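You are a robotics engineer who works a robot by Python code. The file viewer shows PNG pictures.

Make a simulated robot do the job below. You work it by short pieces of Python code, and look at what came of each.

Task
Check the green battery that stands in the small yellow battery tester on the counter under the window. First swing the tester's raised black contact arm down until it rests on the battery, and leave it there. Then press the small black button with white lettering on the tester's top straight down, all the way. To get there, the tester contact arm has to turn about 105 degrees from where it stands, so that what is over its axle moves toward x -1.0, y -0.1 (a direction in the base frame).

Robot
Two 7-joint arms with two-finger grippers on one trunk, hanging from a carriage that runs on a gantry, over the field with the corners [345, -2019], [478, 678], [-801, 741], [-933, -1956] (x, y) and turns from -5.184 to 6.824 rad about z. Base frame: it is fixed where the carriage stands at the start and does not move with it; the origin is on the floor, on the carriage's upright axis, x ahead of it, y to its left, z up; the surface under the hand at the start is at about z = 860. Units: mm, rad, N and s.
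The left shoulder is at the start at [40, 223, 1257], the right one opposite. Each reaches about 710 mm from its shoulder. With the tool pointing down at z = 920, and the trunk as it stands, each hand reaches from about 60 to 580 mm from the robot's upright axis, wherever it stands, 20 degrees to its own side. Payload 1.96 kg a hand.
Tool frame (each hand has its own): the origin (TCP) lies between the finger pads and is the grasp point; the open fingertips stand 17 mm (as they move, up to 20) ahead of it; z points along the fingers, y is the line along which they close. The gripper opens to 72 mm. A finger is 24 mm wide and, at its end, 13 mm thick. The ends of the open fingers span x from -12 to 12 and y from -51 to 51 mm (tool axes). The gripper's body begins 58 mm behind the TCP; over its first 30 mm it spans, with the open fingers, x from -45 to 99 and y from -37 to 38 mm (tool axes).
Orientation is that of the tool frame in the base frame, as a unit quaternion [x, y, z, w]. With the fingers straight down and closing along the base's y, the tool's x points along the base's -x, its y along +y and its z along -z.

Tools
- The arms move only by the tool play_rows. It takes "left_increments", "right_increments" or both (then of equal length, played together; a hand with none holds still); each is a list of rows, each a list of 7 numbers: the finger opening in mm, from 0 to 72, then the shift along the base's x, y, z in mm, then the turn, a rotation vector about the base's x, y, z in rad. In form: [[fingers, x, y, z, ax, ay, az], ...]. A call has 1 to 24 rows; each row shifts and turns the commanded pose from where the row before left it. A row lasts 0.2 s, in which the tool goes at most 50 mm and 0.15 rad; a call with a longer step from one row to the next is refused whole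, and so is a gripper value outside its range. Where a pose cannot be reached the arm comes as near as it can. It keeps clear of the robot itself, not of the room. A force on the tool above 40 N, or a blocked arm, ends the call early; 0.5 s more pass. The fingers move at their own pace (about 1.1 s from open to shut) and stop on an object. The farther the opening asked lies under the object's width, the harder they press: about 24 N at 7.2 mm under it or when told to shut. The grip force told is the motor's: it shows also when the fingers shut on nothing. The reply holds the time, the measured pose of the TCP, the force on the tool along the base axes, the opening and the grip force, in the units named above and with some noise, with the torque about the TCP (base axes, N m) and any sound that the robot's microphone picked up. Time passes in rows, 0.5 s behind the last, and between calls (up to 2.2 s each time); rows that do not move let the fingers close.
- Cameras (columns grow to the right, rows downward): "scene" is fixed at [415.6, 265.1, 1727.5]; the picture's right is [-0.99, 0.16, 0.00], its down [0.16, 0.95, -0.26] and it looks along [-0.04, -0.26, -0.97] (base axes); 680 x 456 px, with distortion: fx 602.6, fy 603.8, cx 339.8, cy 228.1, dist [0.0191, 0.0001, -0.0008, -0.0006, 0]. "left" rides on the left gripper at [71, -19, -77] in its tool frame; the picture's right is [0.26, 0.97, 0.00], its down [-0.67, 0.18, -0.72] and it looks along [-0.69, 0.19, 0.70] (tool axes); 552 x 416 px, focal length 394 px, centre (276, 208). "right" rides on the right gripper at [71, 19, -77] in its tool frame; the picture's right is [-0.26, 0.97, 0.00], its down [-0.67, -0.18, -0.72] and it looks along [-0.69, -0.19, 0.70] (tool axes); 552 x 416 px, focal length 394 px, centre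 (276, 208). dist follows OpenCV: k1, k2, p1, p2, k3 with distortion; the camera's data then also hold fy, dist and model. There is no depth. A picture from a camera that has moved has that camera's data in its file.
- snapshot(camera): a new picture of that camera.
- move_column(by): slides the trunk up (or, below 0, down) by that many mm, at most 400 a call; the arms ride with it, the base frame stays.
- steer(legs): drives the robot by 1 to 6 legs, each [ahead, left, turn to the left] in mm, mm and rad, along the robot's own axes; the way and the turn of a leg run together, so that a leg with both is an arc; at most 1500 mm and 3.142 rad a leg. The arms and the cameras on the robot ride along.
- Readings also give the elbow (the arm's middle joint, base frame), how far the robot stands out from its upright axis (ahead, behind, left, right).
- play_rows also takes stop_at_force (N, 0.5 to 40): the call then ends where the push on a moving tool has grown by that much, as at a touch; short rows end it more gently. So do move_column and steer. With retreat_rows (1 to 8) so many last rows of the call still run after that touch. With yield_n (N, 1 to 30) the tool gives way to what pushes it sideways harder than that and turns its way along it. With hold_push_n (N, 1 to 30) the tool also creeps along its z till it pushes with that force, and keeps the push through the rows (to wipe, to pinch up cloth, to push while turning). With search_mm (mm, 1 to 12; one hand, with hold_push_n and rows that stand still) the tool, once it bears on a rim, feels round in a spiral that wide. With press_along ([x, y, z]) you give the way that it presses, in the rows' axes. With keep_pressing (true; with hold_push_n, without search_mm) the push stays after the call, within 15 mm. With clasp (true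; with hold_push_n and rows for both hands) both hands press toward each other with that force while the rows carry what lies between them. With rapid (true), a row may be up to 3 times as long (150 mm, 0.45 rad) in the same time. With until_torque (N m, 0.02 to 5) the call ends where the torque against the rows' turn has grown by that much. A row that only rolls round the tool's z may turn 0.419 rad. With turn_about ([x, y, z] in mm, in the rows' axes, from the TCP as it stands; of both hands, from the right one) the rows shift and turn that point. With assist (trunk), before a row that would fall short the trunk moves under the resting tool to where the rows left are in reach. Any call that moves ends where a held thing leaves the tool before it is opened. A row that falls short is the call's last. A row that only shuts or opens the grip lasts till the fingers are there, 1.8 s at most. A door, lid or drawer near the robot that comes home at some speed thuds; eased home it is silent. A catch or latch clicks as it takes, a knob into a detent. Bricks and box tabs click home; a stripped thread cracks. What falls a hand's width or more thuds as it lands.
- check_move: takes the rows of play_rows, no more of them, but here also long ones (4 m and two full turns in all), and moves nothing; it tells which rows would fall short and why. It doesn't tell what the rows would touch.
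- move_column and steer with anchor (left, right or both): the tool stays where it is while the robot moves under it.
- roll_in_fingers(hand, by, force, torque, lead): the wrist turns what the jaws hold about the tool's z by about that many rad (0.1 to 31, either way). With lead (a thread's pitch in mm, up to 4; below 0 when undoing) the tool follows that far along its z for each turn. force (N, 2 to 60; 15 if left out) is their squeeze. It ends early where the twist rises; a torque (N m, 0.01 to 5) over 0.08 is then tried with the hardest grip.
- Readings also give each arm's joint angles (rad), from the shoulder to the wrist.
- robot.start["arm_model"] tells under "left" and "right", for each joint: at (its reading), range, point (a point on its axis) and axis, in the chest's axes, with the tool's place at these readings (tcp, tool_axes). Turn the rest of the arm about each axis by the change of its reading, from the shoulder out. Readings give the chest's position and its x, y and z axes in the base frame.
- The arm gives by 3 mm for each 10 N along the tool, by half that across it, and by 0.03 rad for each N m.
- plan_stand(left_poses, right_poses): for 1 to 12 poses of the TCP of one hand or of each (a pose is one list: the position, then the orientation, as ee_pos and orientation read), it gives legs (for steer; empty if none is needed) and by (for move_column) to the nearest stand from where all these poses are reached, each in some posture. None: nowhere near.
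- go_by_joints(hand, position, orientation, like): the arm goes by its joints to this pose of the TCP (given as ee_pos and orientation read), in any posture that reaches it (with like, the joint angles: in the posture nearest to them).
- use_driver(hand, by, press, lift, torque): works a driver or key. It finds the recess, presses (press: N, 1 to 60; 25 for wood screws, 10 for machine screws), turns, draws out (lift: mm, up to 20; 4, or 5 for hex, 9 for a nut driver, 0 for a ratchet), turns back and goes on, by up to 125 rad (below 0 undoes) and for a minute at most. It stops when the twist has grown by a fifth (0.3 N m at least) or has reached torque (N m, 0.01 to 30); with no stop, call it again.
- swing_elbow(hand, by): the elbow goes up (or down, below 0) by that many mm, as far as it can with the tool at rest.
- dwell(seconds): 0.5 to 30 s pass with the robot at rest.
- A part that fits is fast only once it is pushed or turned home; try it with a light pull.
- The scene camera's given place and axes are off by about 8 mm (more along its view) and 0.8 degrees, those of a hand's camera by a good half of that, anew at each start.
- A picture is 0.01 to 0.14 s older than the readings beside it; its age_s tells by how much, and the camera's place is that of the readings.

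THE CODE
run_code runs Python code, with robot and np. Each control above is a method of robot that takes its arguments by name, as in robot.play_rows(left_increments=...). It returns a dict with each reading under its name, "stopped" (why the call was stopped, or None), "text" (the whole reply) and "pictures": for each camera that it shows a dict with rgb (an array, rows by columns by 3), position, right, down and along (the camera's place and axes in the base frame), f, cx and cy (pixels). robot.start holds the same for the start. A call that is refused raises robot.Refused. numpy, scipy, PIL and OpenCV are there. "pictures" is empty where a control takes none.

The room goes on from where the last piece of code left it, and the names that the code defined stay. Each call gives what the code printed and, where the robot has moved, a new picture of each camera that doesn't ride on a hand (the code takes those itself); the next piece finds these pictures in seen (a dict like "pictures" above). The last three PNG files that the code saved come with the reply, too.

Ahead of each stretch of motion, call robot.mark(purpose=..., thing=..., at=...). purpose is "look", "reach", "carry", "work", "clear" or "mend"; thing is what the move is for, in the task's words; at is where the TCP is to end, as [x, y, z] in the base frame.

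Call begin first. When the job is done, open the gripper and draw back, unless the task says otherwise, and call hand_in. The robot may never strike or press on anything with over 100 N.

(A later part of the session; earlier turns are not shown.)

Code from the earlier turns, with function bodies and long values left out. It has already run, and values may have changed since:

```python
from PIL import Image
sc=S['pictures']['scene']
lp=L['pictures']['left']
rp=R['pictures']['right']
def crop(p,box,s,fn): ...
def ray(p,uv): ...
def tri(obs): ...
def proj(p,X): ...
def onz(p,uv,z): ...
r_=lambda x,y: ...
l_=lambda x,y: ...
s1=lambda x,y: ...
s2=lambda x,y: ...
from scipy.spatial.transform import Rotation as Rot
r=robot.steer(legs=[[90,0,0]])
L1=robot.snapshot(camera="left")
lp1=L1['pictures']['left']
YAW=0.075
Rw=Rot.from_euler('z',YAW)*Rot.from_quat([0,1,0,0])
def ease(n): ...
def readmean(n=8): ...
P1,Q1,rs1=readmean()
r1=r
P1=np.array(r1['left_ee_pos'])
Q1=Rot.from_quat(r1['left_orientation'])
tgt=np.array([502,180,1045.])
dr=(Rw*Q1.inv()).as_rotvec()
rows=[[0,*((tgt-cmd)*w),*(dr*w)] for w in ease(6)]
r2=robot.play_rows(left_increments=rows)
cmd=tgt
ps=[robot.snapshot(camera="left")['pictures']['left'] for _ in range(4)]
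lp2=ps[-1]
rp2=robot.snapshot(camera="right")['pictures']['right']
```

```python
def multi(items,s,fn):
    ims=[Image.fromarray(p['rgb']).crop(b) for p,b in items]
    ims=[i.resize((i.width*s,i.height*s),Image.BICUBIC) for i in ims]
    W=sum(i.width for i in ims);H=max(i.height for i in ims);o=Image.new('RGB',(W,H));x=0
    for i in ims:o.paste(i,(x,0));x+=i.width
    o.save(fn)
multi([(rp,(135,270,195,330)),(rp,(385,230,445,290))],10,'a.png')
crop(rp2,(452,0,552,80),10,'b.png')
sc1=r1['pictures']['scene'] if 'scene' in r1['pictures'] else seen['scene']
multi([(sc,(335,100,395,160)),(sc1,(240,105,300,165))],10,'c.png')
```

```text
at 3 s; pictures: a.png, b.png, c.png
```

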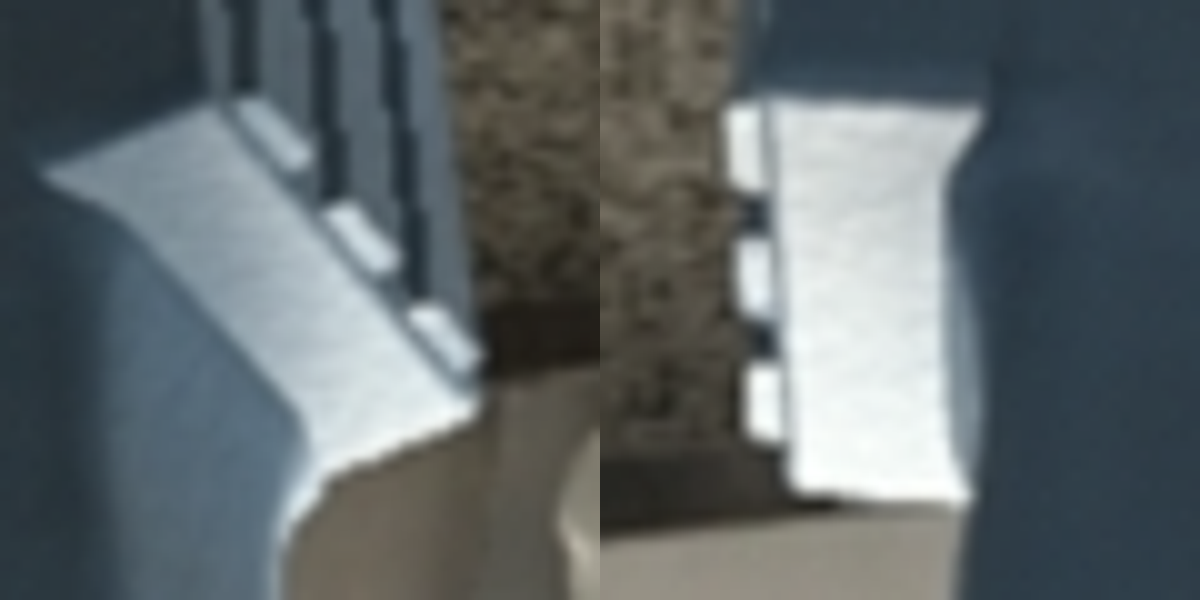

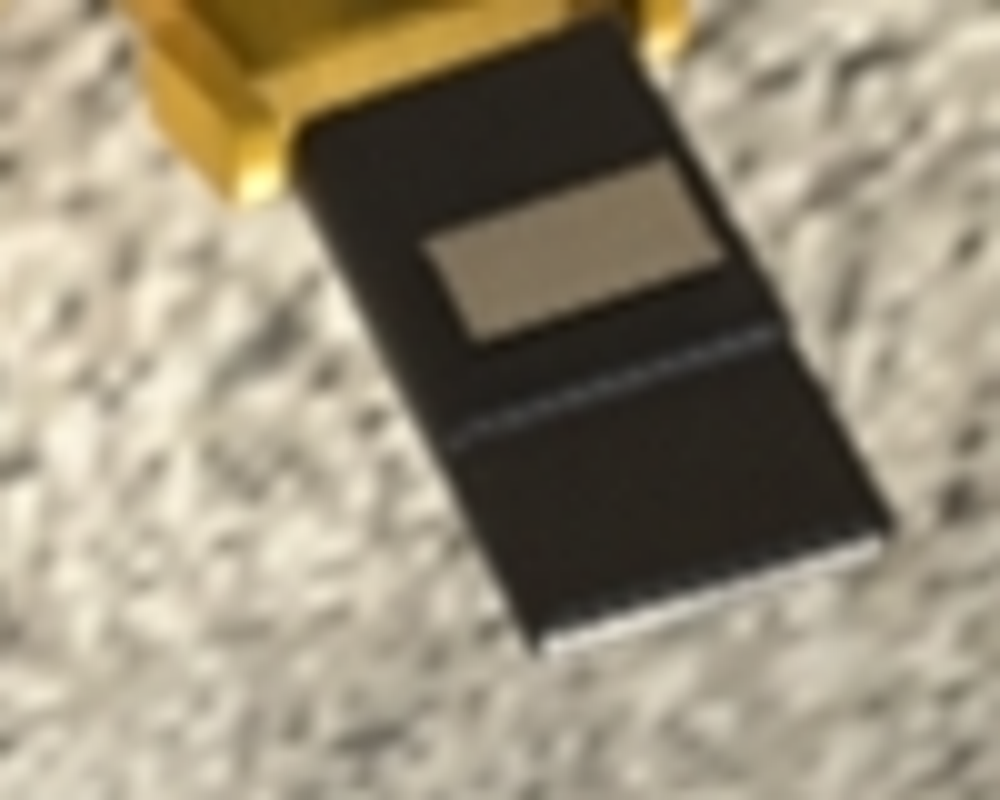

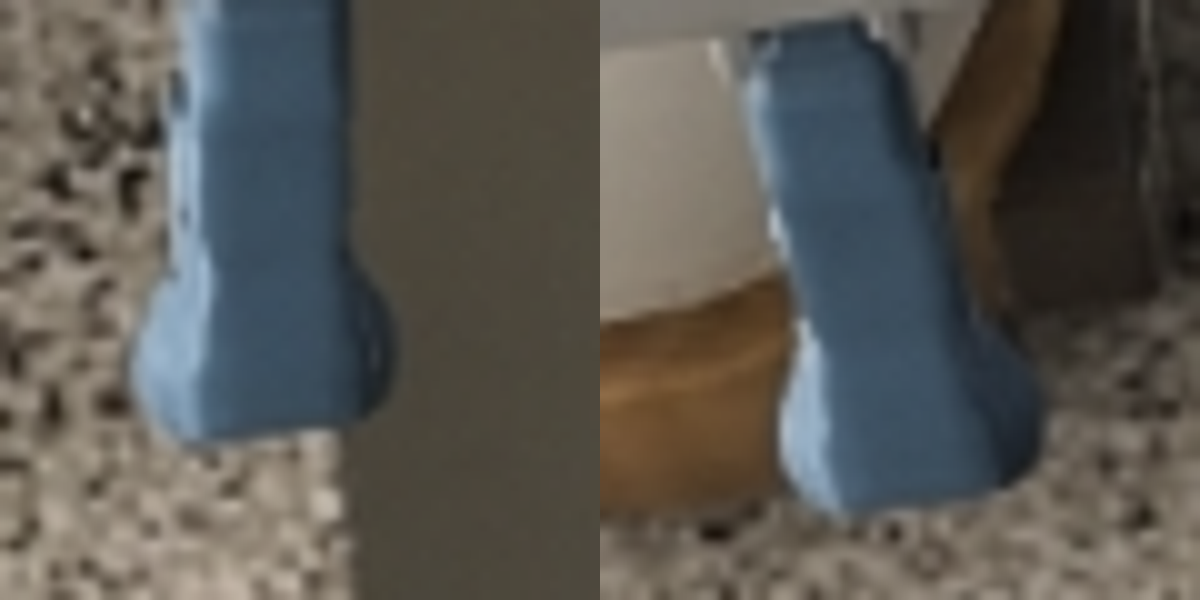

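```python
from scipy.optimize import least_squares
st=robot.start
views={'sc':(sc,'s',None),'sc1':(sc1,'s',None),
'l0':(lp,'l',(st['left_ee_pos'],st['left_orientation'])),'l1':(lp1,'l',(r1['left_ee_pos'],r1['left_orientation'])),'l2':(lp2,'l',(r2['left_ee_pos'],r2['left_orientation'])),
'r0':(rp,'r',(st['right_ee_pos'],st['right_orientation'])),'r2':(rp2,'r',(r2['right_ee_pos'],r2['right_orientation']))}
for k,(p,c,T) in views.items():
    if T: print(k,Rot.from_quat(T[1]).inv().apply(p['position']-np.array(T[0])).round(1))
R0=lambda x,y:('r0',(400+x/7,y/7)); L0=lambda x,y:('l0',(x/6,y/6))
S1=lambda x,y:('sc',(210+x/6,240+y/6)); S2=lambda x,y:('sc',(220+x/12,275+y/12))
L2=lambda x,y:('l2',(90+x/6,y/6)); R2=lambda x,y:('r2',(452+x/10,y/10))
H=lambda v,x,y:(v,(x/2,y/2))
obs={'bat':[R0(560,578),L0(85,497),S2(578,308)],
'd++':[R0(672,181),L0(449,197),S1(497,497)],
'd+-':[R0(199,338),S1(443,245)],
'd--':[R0(181,174),S1(538,223)],
'd-+':[R0(675,2),L0(415,10),S1(595,472)],
'tip+':[R0(826,1075),L0(78,1072),S2(118,440),L2(432,910),R2(890,537)],
'tip-':[R0(620,1120),S2(78,218),L2(90,843),R2(533,650)],
'ear+':[R0(708,735),L0(232,725),S2(365,490),L2(598,385),R2(665,38)],
'ear-':[R0(465,803),S2(320,220),L2(222,283),R2(258,175)],
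'post+':[R0(648,697),L0(222,663),L2(583,268)],
'post-':[R0(468,750),L0(42,640),L2(297,208),R2(252,80)],
'seg1':[R0(374,232),L0(127,92),S2(860,250)],
'seg2':[R0(490,193),L0(249,113),S2(890,368)],
'btn+-':[R0(305,42),S1(603,270)],
'plT+':[R0(735,912),L0(97,884),S2(270,414),L2(448,588),R2(727,260)],
'plT-':[R0(592,940),L2(217,533),R2(478,343),S2(245,255)],
'plB+':[R0(703,833),L0(122,803),L2(482,472),R2(668,155),S2(325,408)],
'plB-':[R0(563,873),L2(252,420),R2(420,240),S2(297,257)],
'bend+':[R0(772,945),L2(482,680),R2(787,328)],
'bend-':[R0(578,997),L2(157,612),R2(440,440)],
'p1':[H('l0',411,303),H('l1',455,97),H('l2',850,262),('sc',(267.5,418.5))],
'p2':[H('l0',490,327),H('l1',550,133),H('l2',942,307),('sc',(267.2,447))],
'p3':[H('l0',565,351),H('l1',640,167),H('l2',1025,348)],
'p4':[H('l0',636,373),H('l1',724,200),H('l2',1099,385)],
'led1':[H('l0',461,153),H('l2',903,48)],'led2':[H('l0',488,163),H('l2',933,68)],
}
def adj(v,e):
    p,c,T=views[v]; q=dict(p); M=np.stack([p['right'],p['down'],p['along']],1)
    q['position']=p['position']+M@e[:3]; M2=M@Rot.from_rotvec(e[3:]).as_matrix()
    q['right'],q['down'],q['along']=M2.T; return q
def tw(v,x):
    T=views[v][2]; return np.array(T[0])+Rot.from_quat(T[1]).apply(x)
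def solve():
    names=list(obs); X0=[tri([(views[v][0],uv) for v,uv in obs[n]])[0] for n in names]
    hv=[v for v in views if views[v][2]]
    def res(x):
        E={'s':x[0:6],'l':x[6:12],'r':x[12:18]}; w,y0,z0,y1,z1,px,py,pz,zt=x[18:27]
        N=x[27:27+6*len(hv)].reshape(-1,6); X=x[27+6*len(hv):].reshape(-1,3)
        C={v:adj(v,E[views[v][1]]) for v in views}
        Cn={v:adj(v,E[views[v][1]]+(N[hv.index(v)] if v in hv else 0)) for v in views}
        o=[E['s']/[4.5,4.5,8,.008,.008,.008],E['l']/[2.6,2.6,4,.0046,.0046,.0046],E['r']/[2.6,2.6,4,.0046,.0046,.0046],(N/[.6,.6,.6,.002,.002,.002]).ravel()]
        for n,P in zip(names,X):
            for v,uv in obs[n]: o.append((proj(Cn[v],P)-uv)/0.5)
        F=[('l0',(w,-y0,z0),(60+417/5,80+660/5)),('l0',(-w,-y0,z0),(60+411/5,80+876/5)),('l0',(w,y0,z0),(355+298/7,150+745/7)),('l0',(-w,y0,z0),(355+103/7,150+980/7)),
           ('r0',(w,-y0,z0),(156.3,280.2)),('r0',(-w,-y0,z0),(183,310.7)),('r0',(w,y0,z0),(401.8,239.8)),('r0',(-w,y0,z0),(404.2,279.2)),
           ('l2',(w,-y1,z1),(180+216/5,110+628/5)),('l2',(-w,-y1,z1),(180+163/5,110+826/5)),('l2',(w,y1,z1),(180+757/5,110+720/5)),('l2',(-w,y1,z1),(180+645/5,110+896/5)),
           ('l0',(px,-py,pz),(126,347)),('l0',(px,py,pz),(418.5,379.5)),('r0',(px,py,pz),(417.5,378)),('r0',(px,-py,pz),(136,404))]
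        for i,(v,P,uv) in enumerate(F): o.append((proj(C[v],tw(v,P))-uv)/(1.0 if i<12 else 2))
        o.append((proj(C['sc'],tw('r0',(0,51,zt)))-(362.7,143.2))/1.2); o.append((proj(C['sc1'],tw('r2',(0,51,zt)))-(271.5,155.5))/1.2); o.append([(zt-10)/4])
        return np.concatenate(o)
    x0=np.concatenate([np.zeros(18),[8,30,-20,10,-20,18,24,-55,10],np.zeros(6*len(hv)),np.ravel(X0)])
    s=least_squares(res,x0,loss='soft_l1',x_scale='jac'); x=s.x
    cov=np.linalg.inv(s.jac.T@s.jac); sd=np.sqrt(np.diag(cov))
    k=27+6*len(hv)
    return x,dict(zip(names,x[k:].reshape(-1,3))),dict(zip(names,sd[k:].reshape(-1,3))),s
x,X,SD,s=solve()
np.set_printoptions(suppress=True,precision=3)
print(x[:18].reshape(3,6),x[18:27],np.sqrt(np.mean(s.fun**2)),s.fun[-37:].round(1))
for n in X: print(n,X[n].round(1),SD[n].round(1))
scA=adj('sc',x[:6]);zt=np.mean([X[k][2] for k in ('d++','d+-','d--','d-+')])
for dz in (0,3):
  B=np.array([onz(scA,S1(*c)[1],zt+dz) for c in [(603,270),(657,260),(686,383),(632,395)]]);print(B.mean(0))
```

```text
l0 [ 69.9 -20.5 -76.9]
l1 [ 71.3 -20.1 -77.1]
l2 [ 72.  -20.4 -77.7]
r0 [ 72.6  17.9 -75.9]
r2 [ 70.8  17.8 -74.9]
[[-6.935 -1.379  9.928  0.003 -0.009 -0.002]
 [ 2.415  0.576 -2.303 -0.004  0.001  0.001]
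 [ 0.991 -2.516 -4.735  0.007 -0.002 -0.001]] [  7.594  29.027 -22.689  12.303 -24.794   8.811  25.364 -51.872  10.72 ] 0.6206330729600098 [ 1.5 -0.1  0.6 -0.   1.4 -0.2  1.4  0.3 -0.1 -0.4 -0.2  0.4 -0.2  0.1
  0.1 -0.  -1.2  0.2 -1.2 -0.6 -2.7  0.2 -1.6  0.   0.2  0.2  0.5  0.
  0.2 -0.5  0.5  0.3 -0.3  0.3  0.2 -0.6  0.2]
bat [501.8 130.  935.9] [1.8 0.7 3.2]
d++ [477.1 157.8 888.1] [1.9 0.8 3.5]
d+- [481.8  97.9 889.5] [2.  0.9 3.7]
d-- [459.4  96.  888. ] [2.  0.9 3.7]
d-+ [454.2 155.7 887.7] [1.9 0.8 3.5]
tip+ [543.2 145.1 991.5] [1.8 0.7 3.1]
tip- [545.3 122.2 991.4] [1.8 0.7 3. ]
ear+ [525.5 146.7 945.1] [1.8 0.7 3.2]
ear- [527.4 117.8 945.1] [1.9 0.7 3.3]
post+ [521.5 142.8 936.3] [1.9 0.8 3.3]
post- [524.7 120.7 935.5] [1.9 0.7 3.3]
seg1 [473.4 120.3 888.9] [1.9 0.8 3.5]
seg2 [472.1 134.7 889. ] [1.9 0.8 3.5]
btn+- [445.6 110.2 891. ] [1.9 0.9 3.6]
plT+ [530.7 140.8 971.6] [1.8 0.7 3.1]
plT- [531.8 124.5 971.3] [1.8 0.7 3.1]
plB+ [526.6 140.5 961.5] [1.8 0.7 3.2]
plB- [528.3 124.1 961.3] [1.8 0.7 3.2]
bend+ [535.  144.3 975. ] [1.9 0.7 3.2]
bend- [537.2 121.7 974.9] [1.8 0.7 3.1]
p1 [520.2 273.6 945.9] [1.9 0.9 3.1]
p2 [524.2 306.9 946.3] [1.9 1.  3.1]
p3 [528.4 340.7 946.2] [2.  1.1 3.1]
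p4 [533.2 374.8 945.4] [2.1 1.2 3.2]
led1 [480.9 282.1 888.5] [2.  1.  3.2]
led2 [482.7 294.2 888.2] [2.  1.1 3.2]
[438.264 124.203 888.326]
[438.205 124.694 891.326]
at 3 s; pictures: none, as the robot has not moved
```

```python
Hh=np.array([526.4,132.2,940.8]); ex=np.array([np.cos(YAW),np.sin(YAW),0]); ez=np.array([0,0,1.]); ey=np.cross(ez,ex)
def go(pts,**kw):
    global cmd
    P=np.vstack([cmd,pts]); rows=[[0,*d,0,0,0] for d in np.diff(P,axis=0).tolist()]
    r=robot.play_rows(left_increments=rows,**kw)
    cmd=P[-1].copy() if not r['stopped'] else np.array(r['left_ee_pos'])
    return r
def show(r):
    print('\n'.join(l for l in r['text'].split('\n') if not l.startswith(('right','chest','stands','trunk','robot x','left joints'))))
end=Hh+ex*39+ez*47
B=np.array([cmd,[560,160,1045],[578,136,1030],end])
ts=np.cumsum(ease(7))
path=[(1-t)**3*B[0]+3*t*(1-t)**2*B[1]+3*t*t*(1-t)*B[2]+t**3*B[3] for t in ts]
print(np.round(path,1))
robot.mark(purpose="reach",thing="tester contact arm",at=end.tolist())
r3=go(path); show(r3)
lp3=robot.snapshot(camera="left")['pictures']['left'];rp3=robot.snapshot(camera="right")['pictures']['right']
Image.fromarray(lp3['rgb']).resize((1104,832),Image.BICUBIC).save('a.png')
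crop(rp3,(392,0,552,140),6,'b.png')
```

```text
[[ 518.1  174.  1044.5]
 [ 537.2  165.2 1042.2]
 [ 553.9  155.2 1036.5]
 [ 564.8  146.  1026.9]
 [ 569.   139.4 1013.8]
 [ 568.2  136.   999.6]
 [ 565.3  135.1  987.8]]
t: 5.2
left_ee_pos: [564.7, 136.3, 988.0]
left_orientation: [-0.038, 0.999, -0.001, -0.001]
left_force: [0.4, -0.2, -0.8]
left_moment: [0.0, -0.02, 0.01]
left_gripper_width: 0.2
left_finger_force: 22.5
left_joint angles: [2.053, -0.173, 0.087, 1.34, -0.003, -0.705, 0.276]
left_elbow: [369.4, 174.7, 1350.6]
at 5 s; pictures: scene, a.png, b.png
```

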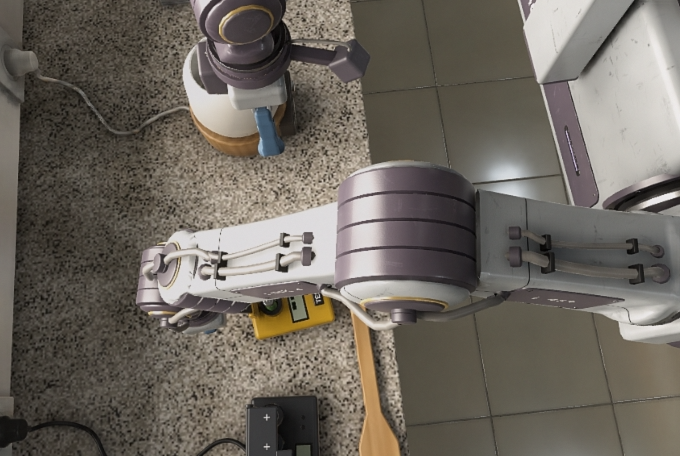

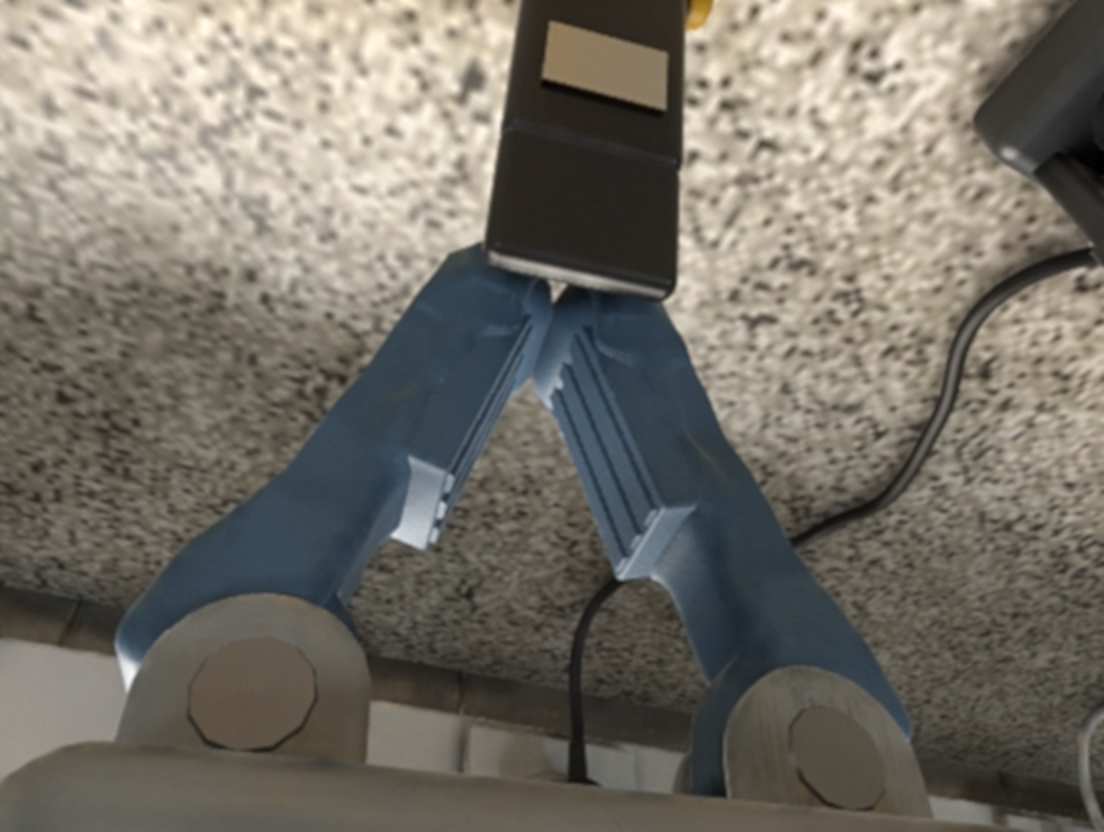

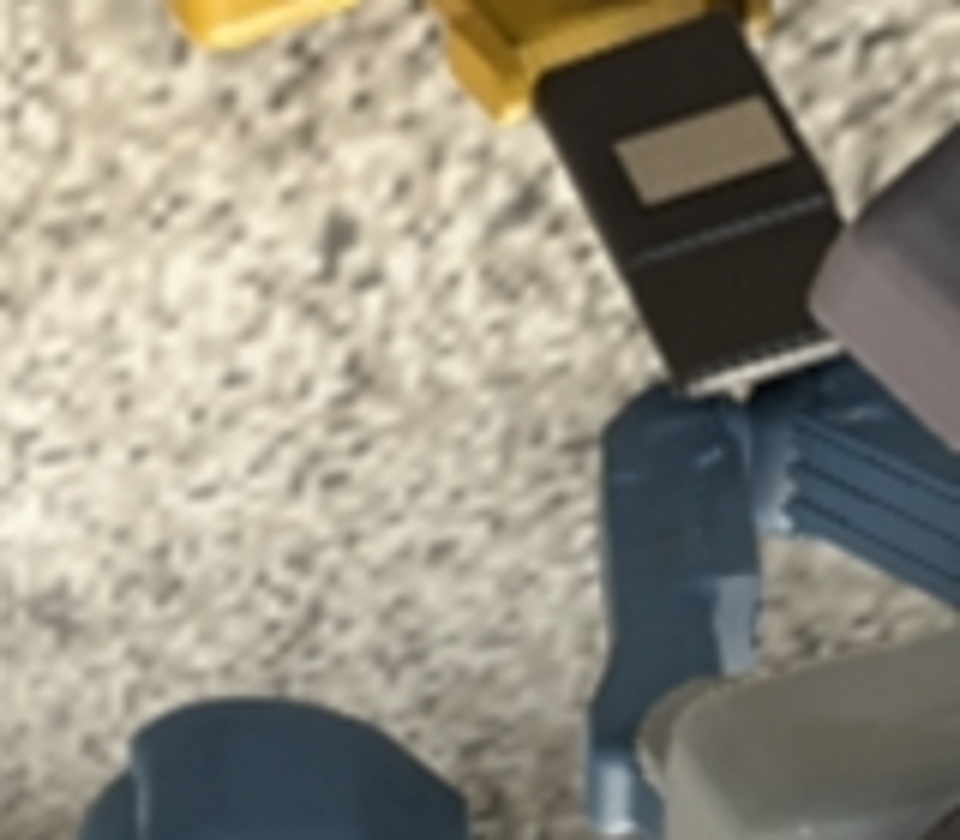

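```python
views['l3']=(lp3,'l',(r3['left_ee_pos'],r3['left_orientation']))
for n,c in {'tip+':(674,293),'tip-':(484,249),'plT+':(666,110),'plT-':(542,80),'plB+':(668,53),'plB-':(550,21),'bend+':(680,161),'bend-':(502,124)}.items():
    print(n,(proj(adj('l3',x[6:12]),X[n])*2).round(0),c)
    obs[n].append(H('l3',*c))
x,X,SD,s=solve()
print(x[:18].reshape(3,6),x[18:27],np.sqrt(np.mean(s.fun**2)))
for n in X: print(n,X[n].round(1),SD[n].round(1))
w,y0,z0,y1,z1=x[18:23]
for P,c in (((w,-y1,z1),(757,578)),((-w,-y1,z1),(753,662)),((0,0,8),(745,440))):
    print((proj(adj('r2',x[12:18]),tw('l3',P))-(392,0))*6,c)
```

```text
tip+ [670. 299.] (674, 293)
tip- [482. 259.] (484, 249)
plT+ [666. 118.] (666, 110)
plT- [541.  82.] (542, 80)
plB+ [669.  53.] (668, 53)
plB- [547.  21.] (550, 21)
bend+ [678. 169.] (680, 161)
bend- [505. 127.] (502, 124)
[[-6.352 -1.394  9.827  0.003 -0.01  -0.003]
 [ 2.269  0.857 -2.056 -0.001  0.003  0.002]
 [ 0.948 -2.391 -4.524  0.008 -0.002 -0.003]] [  7.553  28.952 -22.704  12.273 -24.805   8.646  25.325 -51.793  11.111] 0.6845462601633183
bat [502.  130.2 934.7] [1.5 0.7 2.9]
d++ [477.2 158.  886.7] [1.6 0.7 3.1]
d+- [482.  98. 888.] [1.7 0.8 3.4]
d-- [459.6  96.  886.5] [1.7 0.8 3.4]
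d-+ [454.2 155.9 886.3] [1.5 0.7 3.1]
tip+ [543.2 145.5 990.8] [1.5 0.6 2.8]
tip- [545.4 122.3 990.1] [1.5 0.6 2.8]
ear+ [525.7 146.9 943.8] [1.5 0.6 2.9]
ear- [527.7 118.  943.8] [1.5 0.6 3. ]
post+ [521.7 143.  935.1] [1.6 0.7 3. ]
post- [524.9 120.9 934.2] [1.5 0.6 2.9]
seg1 [473.5 120.4 887.5] [1.6 0.7 3.1]
seg2 [472.2 134.8 887.5] [1.6 0.7 3.1]
btn+- [445.7 110.3 889.5] [1.6 0.8 3.3]
plT+ [530.6 140.9 970.5] [1.5 0.6 2.8]
plT- [532.3 124.7 970.1] [1.5 0.6 2.8]
plB+ [527.1 140.7 960.2] [1.5 0.6 2.8]
plB- [528.7 124.4 960.1] [1.5 0.6 2.9]
bend+ [534.8 144.4 974.1] [1.5 0.6 2.8]
bend- [537.9 121.6 973.2] [1.5 0.6 2.9]
p1 [520.2 274.  945.2] [1.6 0.8 2.9]
p2 [524.1 307.4 945.5] [1.6 0.9 2.9]
p3 [528.3 341.2 945.5] [1.7 1.  2.9]
p4 [533.2 375.4 944.7] [1.8 1.1 3. ]
led1 [480.6 282.6 887.7] [1.6 1.  3. ]
led2 [482.4 294.7 887.5] [1.6 1.  3. ]
[759.132 572.744] (757, 578)
[749.787 680.547] (753, 662)
[747.932 461.836] (745, 440)
at 5 s; pictures: none, as the robot has not moved
```

```python
Hh=np.array([526.6,132.3,939.8])
def arc(th,rho,n=17):
    t=np.radians(th); a=-np.cos(t)*ex+np.sin(t)*ez; nn=np.sin(t)*ex+np.cos(t)*ez
    return Hh+rho*a+n*nn+8*ez
path=[arc(105,42,22)]+[arc(t,r_h) for t,r_h in zip(np.linspace(104,40,9),np.linspace(42,39,9))]
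print(np.round(path,1))
robot.mark(purpose="work",thing="tester contact arm",at=arc(0,35).tolist())
r4=go(path,stop_at_force=5); show(r4)
def look():
    a=robot.snapshot(camera="left")['pictures']['left'];b=robot.snapshot(camera="right")['pictures']['right']
    Image.fromarray(a['rgb']).resize((1104,832),Image.BICUBIC).save('a.png')
    crop(b,(392,0,552,140),6,'b.png'); return a,b
lp4,rp4=look()
```

```text
[[558.6 134.7 982.7]
 [553.2 134.3 984.4]
 [547.8 133.9 987.4]
 [542.1 133.5 989.6]
 [536.2 133.  991. ]
 [530.2 132.6 991.6]
 [524.3 132.1 991.3]
 [518.5 131.7 990.3]
 [512.9 131.3 988.4]
 [507.7 130.9 985.9]]
t: 8.2
left_ee_pos: [507.6, 129.5, 984.9]
left_orientation: [-0.038, 0.999, -0.001, 0.0]
left_force: [-0.2, -0.6, -0.5]
left_moment: [0.02, 0.0, 0.02]
left_gripper_width: 0.2
left_finger_force: 22.5
left_joint angles: [2.192, -0.188, 0.138, 1.669, 0.003, -0.511, 0.312]
left_elbow: [351.4, 169.2, 1384.9]
at 8 s; pictures: scene, a.png, b.png
```

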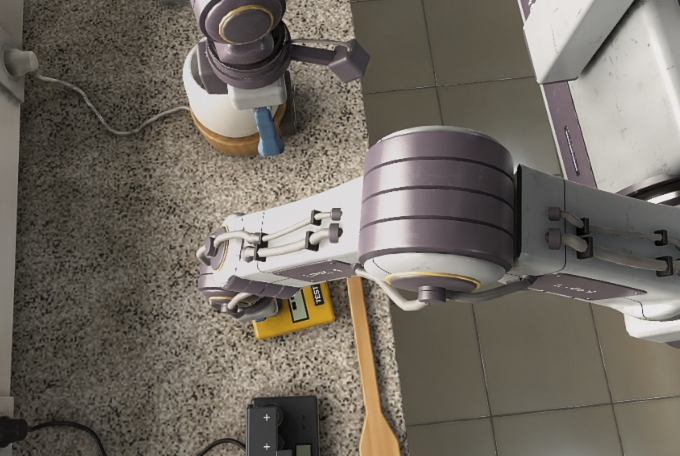

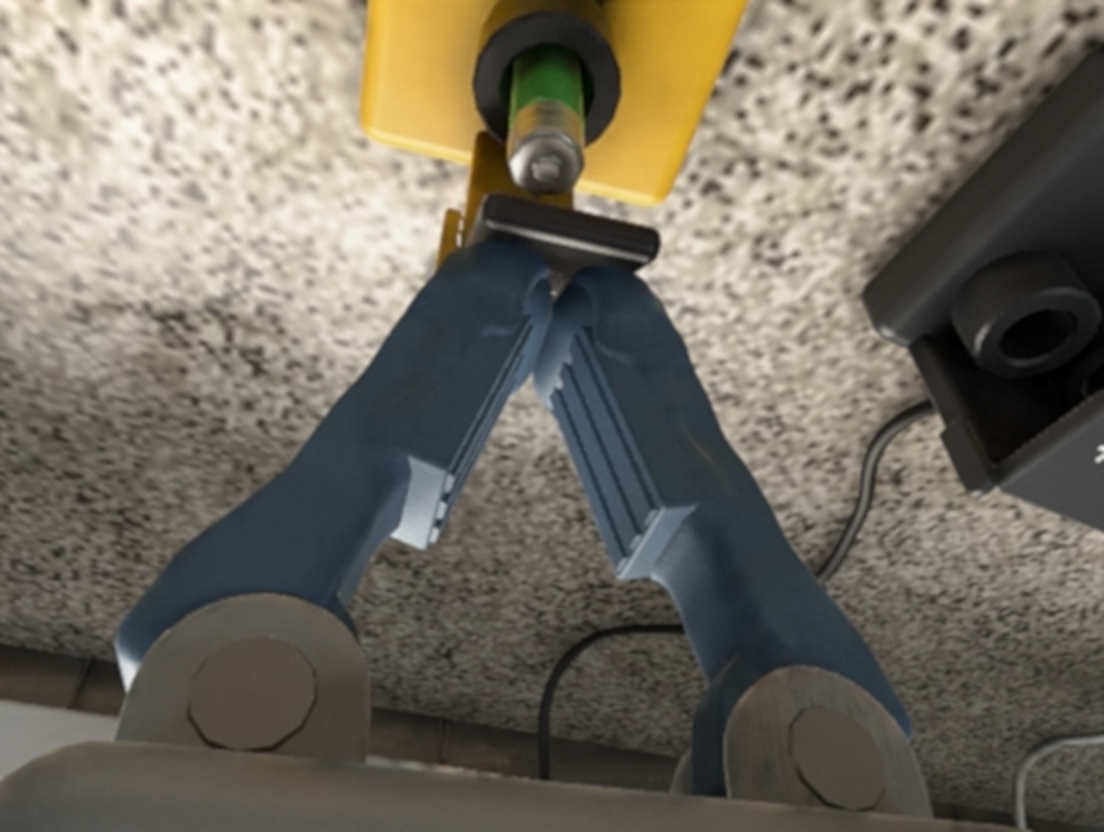

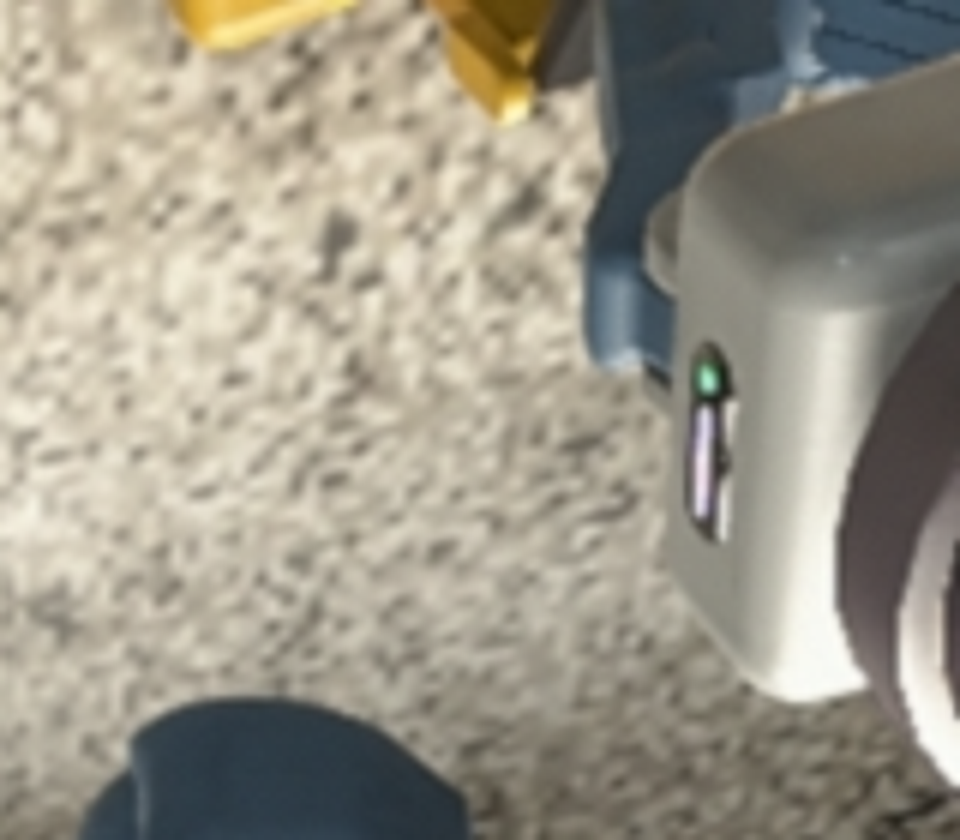

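```python
path=[arc(t,rh) for t,rh in zip([33,26,19,13,8],[38.5,38,37.3,36.6,36])]
p=path[-1]
for i in range(1,16): path.append(p-ez*1.0*i-ex*min(i,5)*0.3)
print(np.round(path,1)[[0,4,-1]])
r5=go(path,stop_at_force=3); show(r5)
lp5,rp5=look()
```

```text
[[503.6 130.6 983. ]
 [493.4 129.8 969.6]
 [491.9 129.7 954.6]]
t: 12.3
left_ee_pos: [491.4, 130.5, 959.8]
left_orientation: [-0.038, 0.999, -0.001, -0.001]
left_force: [-0.5, 0.2, 0.7]
left_moment: [0.0, 0.02, -0.02]
left_gripper_width: 0.2
left_finger_force: 18.6
left_joint angles: [2.14, -0.201, 0.14, 1.703, 0.01, -0.422, 0.321]
left_elbow: [359.1, 167.9, 1371.1]
stopped in row 18 (left hand): the force on the tool changed by as much as was asked; the commanded pose now lies on the row's line, as far along as the tool got
at 12 s; pictures: scene, a.png, b.png
```

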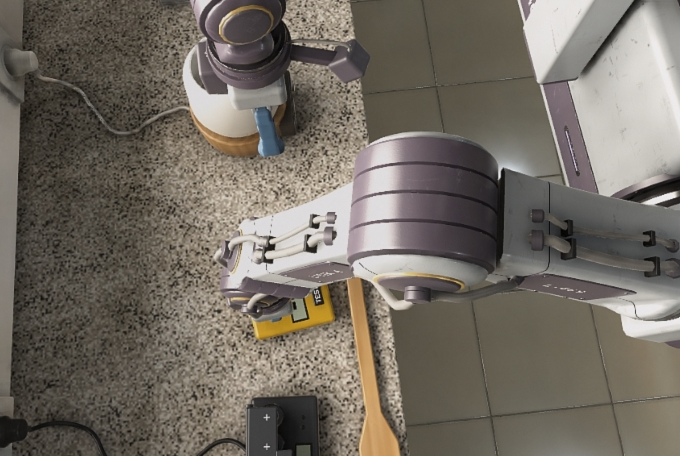

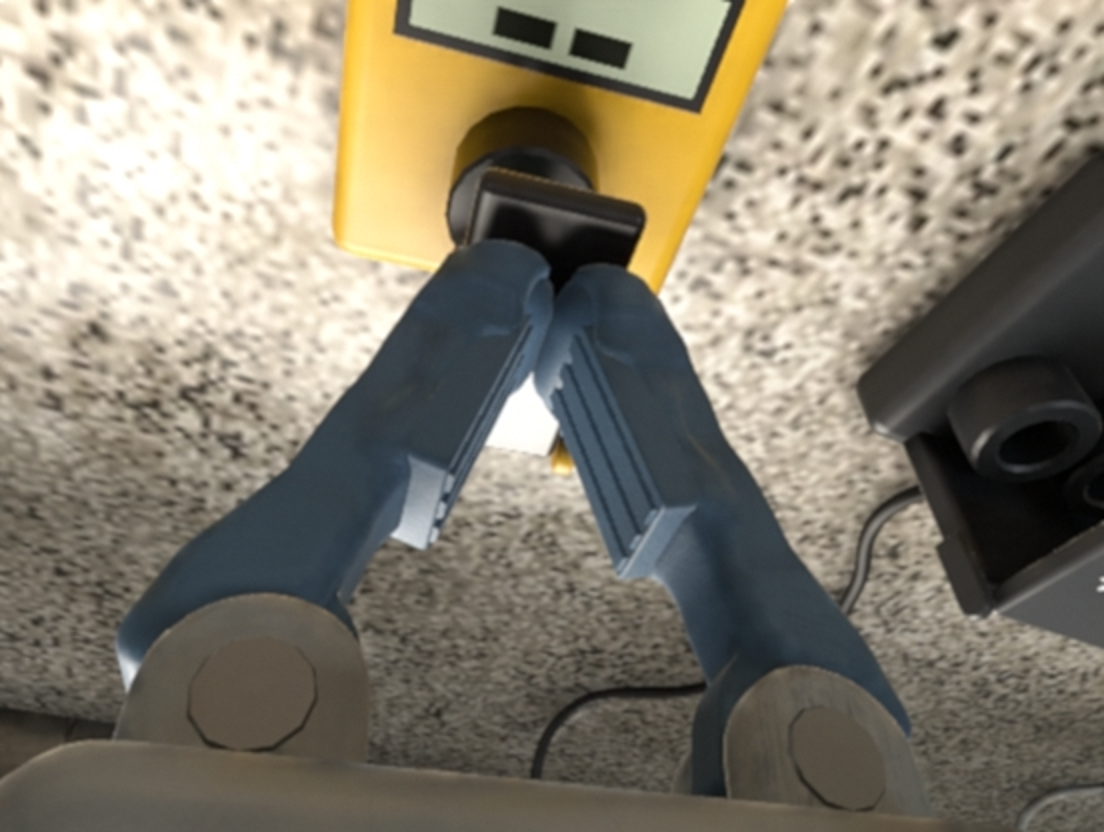

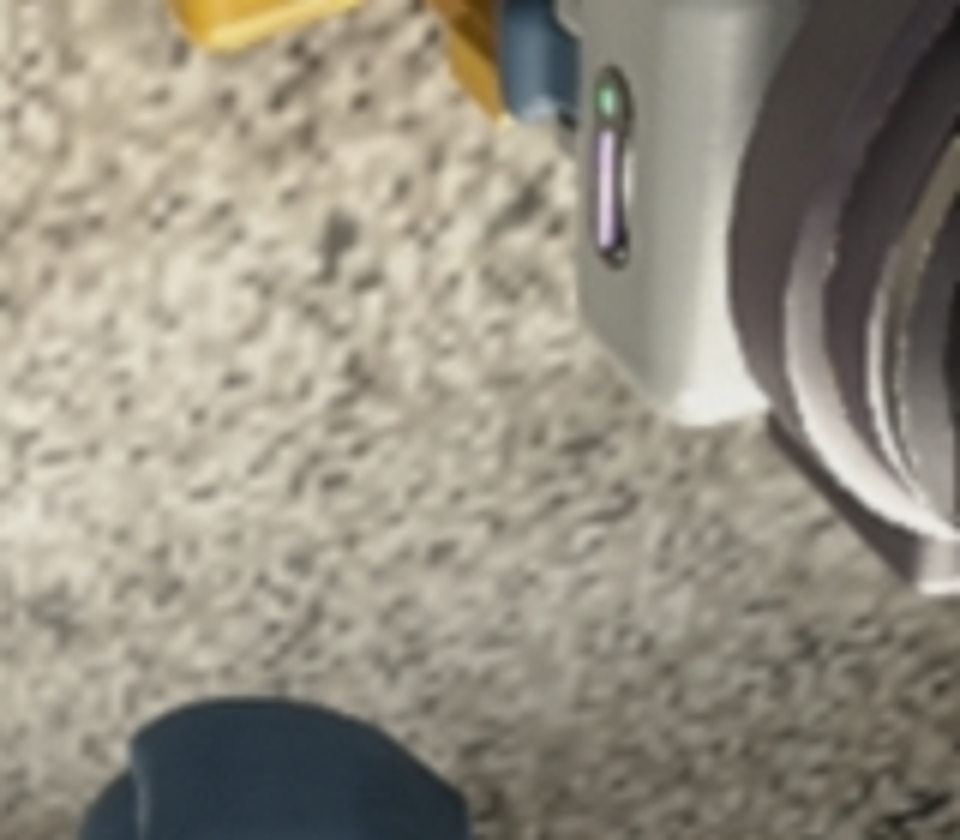

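```python
views['l4']=(lp4,'l',(r4['left_ee_pos'],r4['left_orientation']))
views['l5']=(lp5,'l',(r5['left_ee_pos'],r5['left_orientation']))
for v,n,c in [('l4','bat',(544,168)),('l5','d+-',(393,34)),('l5','d++',(700,114)),('l5','seg1',(525,27)),('l5','seg2',(600,49))]:
    print(n,(proj(adj(v,x[6:12]),X[n])*2).round(0),c); obs[n].append(H(v,*c))
x,X,SD,s=solve()
print(x[:18].reshape(3,6),x[18:27],np.sqrt(np.mean(s.fun**2)))
for n in ('bat','d++','d+-','d--','d-+','btn+-','ear+','ear-','tip+','tip-'): print(n,X[n].round(1),SD[n].round(1))
Hn=(X['ear+']+X['ear-'])/2-4*ez
for a in (90,95,100,105,110):
    Rr=Rot.from_rotvec(-ey*np.radians(a))
    print(a,[(proj(adj('l5',x[6:12]),Hn+Rr.apply(X[k]-Hn))*2).round(0) for k in ('tip-','tip+')])
crop(lp5,(200,40,350,160),6,'a.png')
```

```text
bat [549. 167.] (544, 168)
d+- [385.  35.] (393, 34)
d++ [690. 115.] (700, 114)
seg1 [516.  32.] (525, 27)
seg2 [592.  52.] (600, 49)
[[-7.156 -1.279  9.979  0.003 -0.008 -0.002]
 [ 2.337  0.9   -1.99  -0.001  0.002  0.002]
 [ 0.939 -2.311 -4.445  0.008 -0.002 -0.002]] [  7.543  28.927 -22.687  12.258 -24.783   8.69   25.278 -51.785  11.137] 0.6854621432761783
bat [501.8 130.1 934.9] [1.5 0.6 2.8]
d++ [476.9 158.1 887.5] [1.5 0.7 2.9]
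d+- [481.8  98.1 888.6] [1.6 0.7 3.1]
d-- [459.3  96.1 887. ] [1.6 0.8 3.3]
d-+ [453.9 155.9 886.8] [1.5 0.7 3. ]
btn+- [445.4 110.3 890.1] [1.6 0.8 3.2]
ear+ [525.4 146.9 944.1] [1.4 0.6 2.8]
ear- [527.4 118.  944.1] [1.5 0.6 2.9]
tip+ [542.9 145.4 991. ] [1.4 0.6 2.7]
tip- [545.1 122.3 990.3] [1.4 0.5 2.7]
90 [array([465., 266.]), array([645., 299.])]
95 [array([470., 237.]), array([645., 271.])]
100 [array([474., 211.]), array([645., 245.])]
105 [array([477., 189.]), array([643., 223.])]
110 [array([479., 170.]), array([641., 204.])]
at 12 s; pictures: a.png
```

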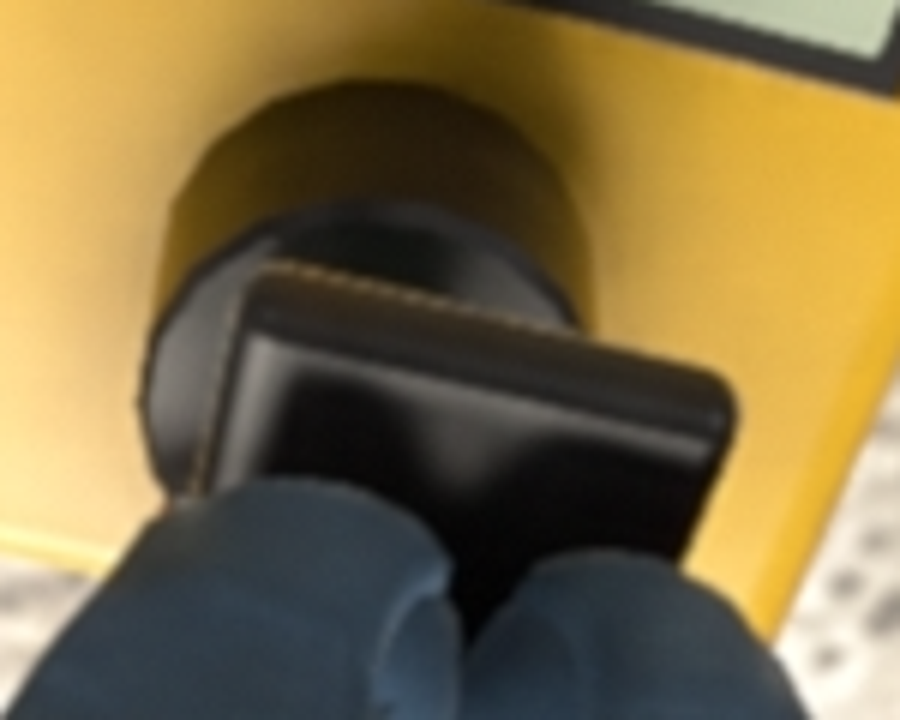

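```python
end=np.array([438.5,125,928.])
B=np.array([cmd,cmd+[-2,0,28],[432,124.5,992],end])
ts=np.cumsum(ease(8))
path=[(1-t)**3*B[0]+3*t*(1-t)**2*B[1]+3*t*t*(1-t)*B[2]+t**3*B[3] for t in ts]
print(np.round(path,1))
robot.mark(purpose="reach",thing="small black button with white lettering",at=end.tolist())
r6=go(path); show(r6)
lp6,rp6=look()
```

```text
[[489.8 130.4 966.3]
 [484.3 129.9 973.5]
 [474.4 128.9 978.5]
 [461.8 127.6 978.4]
 [449.7 126.3 971.8]
 [441.4 125.4 958.9]
 [438.1 125.  942.7]
 [438.5 125.  928. ]]
t: 14.5
left_ee_pos: [439.6, 124.2, 926.9]
left_orientation: [-0.038, 0.999, -0.001, -0.001]
left_force: [0.5, -0.5, -0.2]
left_moment: [0.01, -0.03, 0.02]
left_gripper_width: 0.2
left_finger_force: 22.3
left_joint angles: [2.093, -0.195, 0.215, 1.874, 0.089, -0.211, 0.337]
left_elbow: [363.2, 165.4, 1361.8]
at 15 s; pictures: scene, a.png, b.png
```

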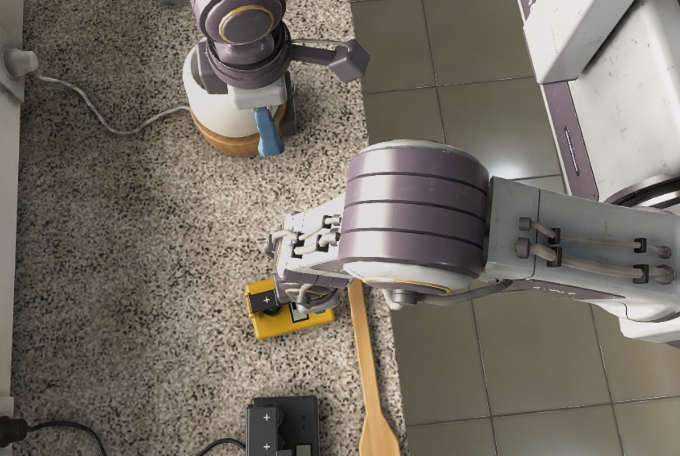

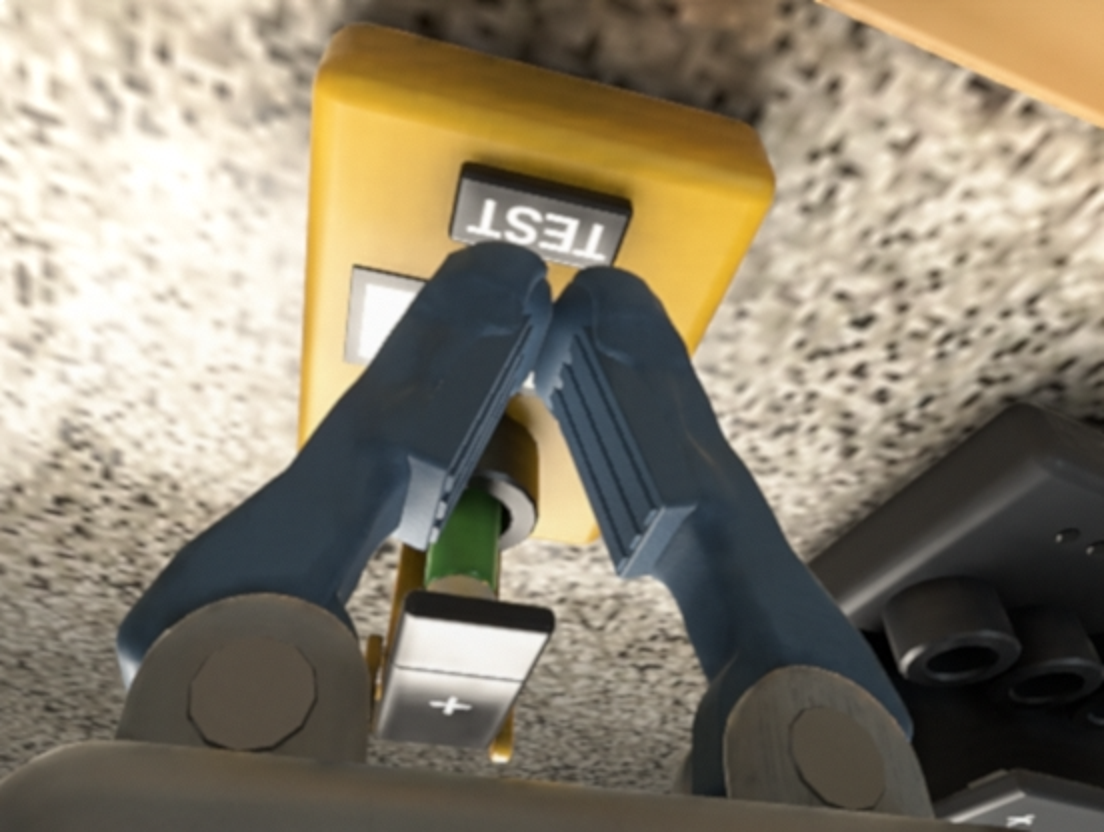

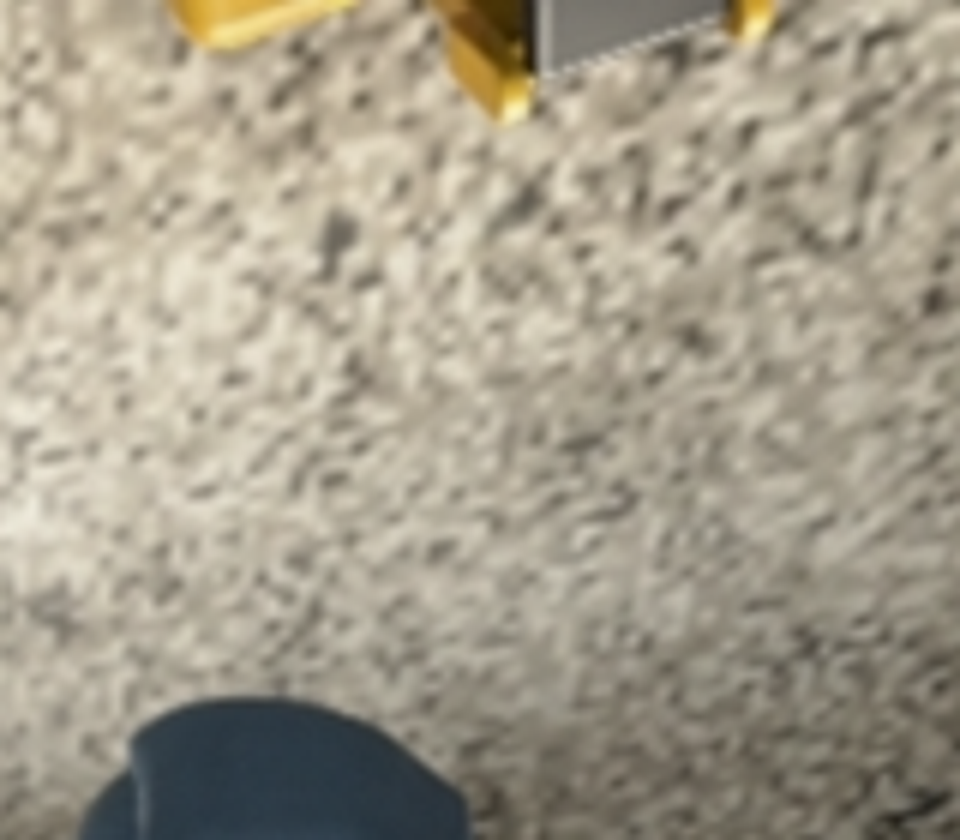

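```python
views['l6']=(lp6,'l',(r6['left_ee_pos'],r6['left_orientation']))
obs['btn+-'].append(H('l6',448,237)); obs['d--'].append(H('l6',352,266)); obs['d+-'].append(H('l6',344,361)); obs['ear+'].append(H('l6',500,750))
obs['btn--']=[S1(657,260),H('l6',461,177)]; obs['btn-+']=[S1(686,383),H('l6',630,216)]
x,X,SD,s=solve()
print(np.sqrt(np.mean(s.fun**2)))
for n in ('d++','d+-','d--','d-+','btn+-','btn--','btn-+','ear+'): print(n,X[n].round(1),SD[n].round(1))
bc=(X['btn+-']+X['btn-+'])/2; print(bc)
c6=adj('l6',x[6:12])
for z in (886,888,890,892):
    P=[onz(c6,(u/2,v/2),z) for u,v in ((448,237),(461,177),(630,216))]
    print(z,((P[0]+P[2])/2).round(1),np.linalg.norm(P[1]-P[2]).round(1),np.linalg.norm(P[1]-P[0]).round(1))
```

```text
0.6789452259141608
d++ [477.1 158.4 887. ] [1.5 0.7 2.8]
d+- [482.1  98.3 887.8] [1.5 0.6 2.8]
d-- [459.3  96.1 886.7] [1.6 0.6 2.9]
d-+ [454.1 156.2 886.2] [1.5 0.7 2.8]
btn+- [445.7 110.8 889.3] [1.6 0.6 3. ]
btn-- [433.2 110.  890.7] [1.6 0.6 3.1]
btn-+ [431.2 138.8 889.7] [1.6 0.8 3.1]
ear+ [525.8 147.  943.1] [1.4 0.6 2.7]
[438.461 124.779 889.514]
886 [440.6 125.8 886. ] 29.5 12.0
888 [439.4 125.4 888. ] 29.0 11.8
890 [438.2 125.  890. ] 28.5 11.6
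892 [437.  124.6 892. ] 28.0 11.4
at 15 s; pictures: none, as the robot has not moved
```

```python
robot.mark(purpose="work",thing="small black button with white lettering",at=[438.5,125,904])
p=cmd.copy(); path=[]
for dz in [5,5,4,2]+[1.2]*17:
    p=p-ez*dz; path.append(p)
r7=go(path,stop_at_force=12); show(r7)
lp7,rp7=look()
```

```text
t: 18.3
left_ee_pos: [438.4, 124.6, 904.3]
left_orientation: [-0.038, 0.999, -0.001, -0.001]
left_force: [-0.5, 0.6, 1.9]
left_moment: [0.02, 0.01, 0.02]
left_gripper_width: 0.2
left_finger_force: 19.2
left_joint angles: [1.997, -0.164, 0.243, 1.824, 0.155, -0.171, 0.304]
left_elbow: [372.6, 172.8, 1336.7]
heard: click
stopped in row 16 (left hand): the force on the tool changed by as much as was asked; the commanded pose now lies on the row's line, as far along as the tool got
at 18 s; pictures: scene, a.png, b.png
```

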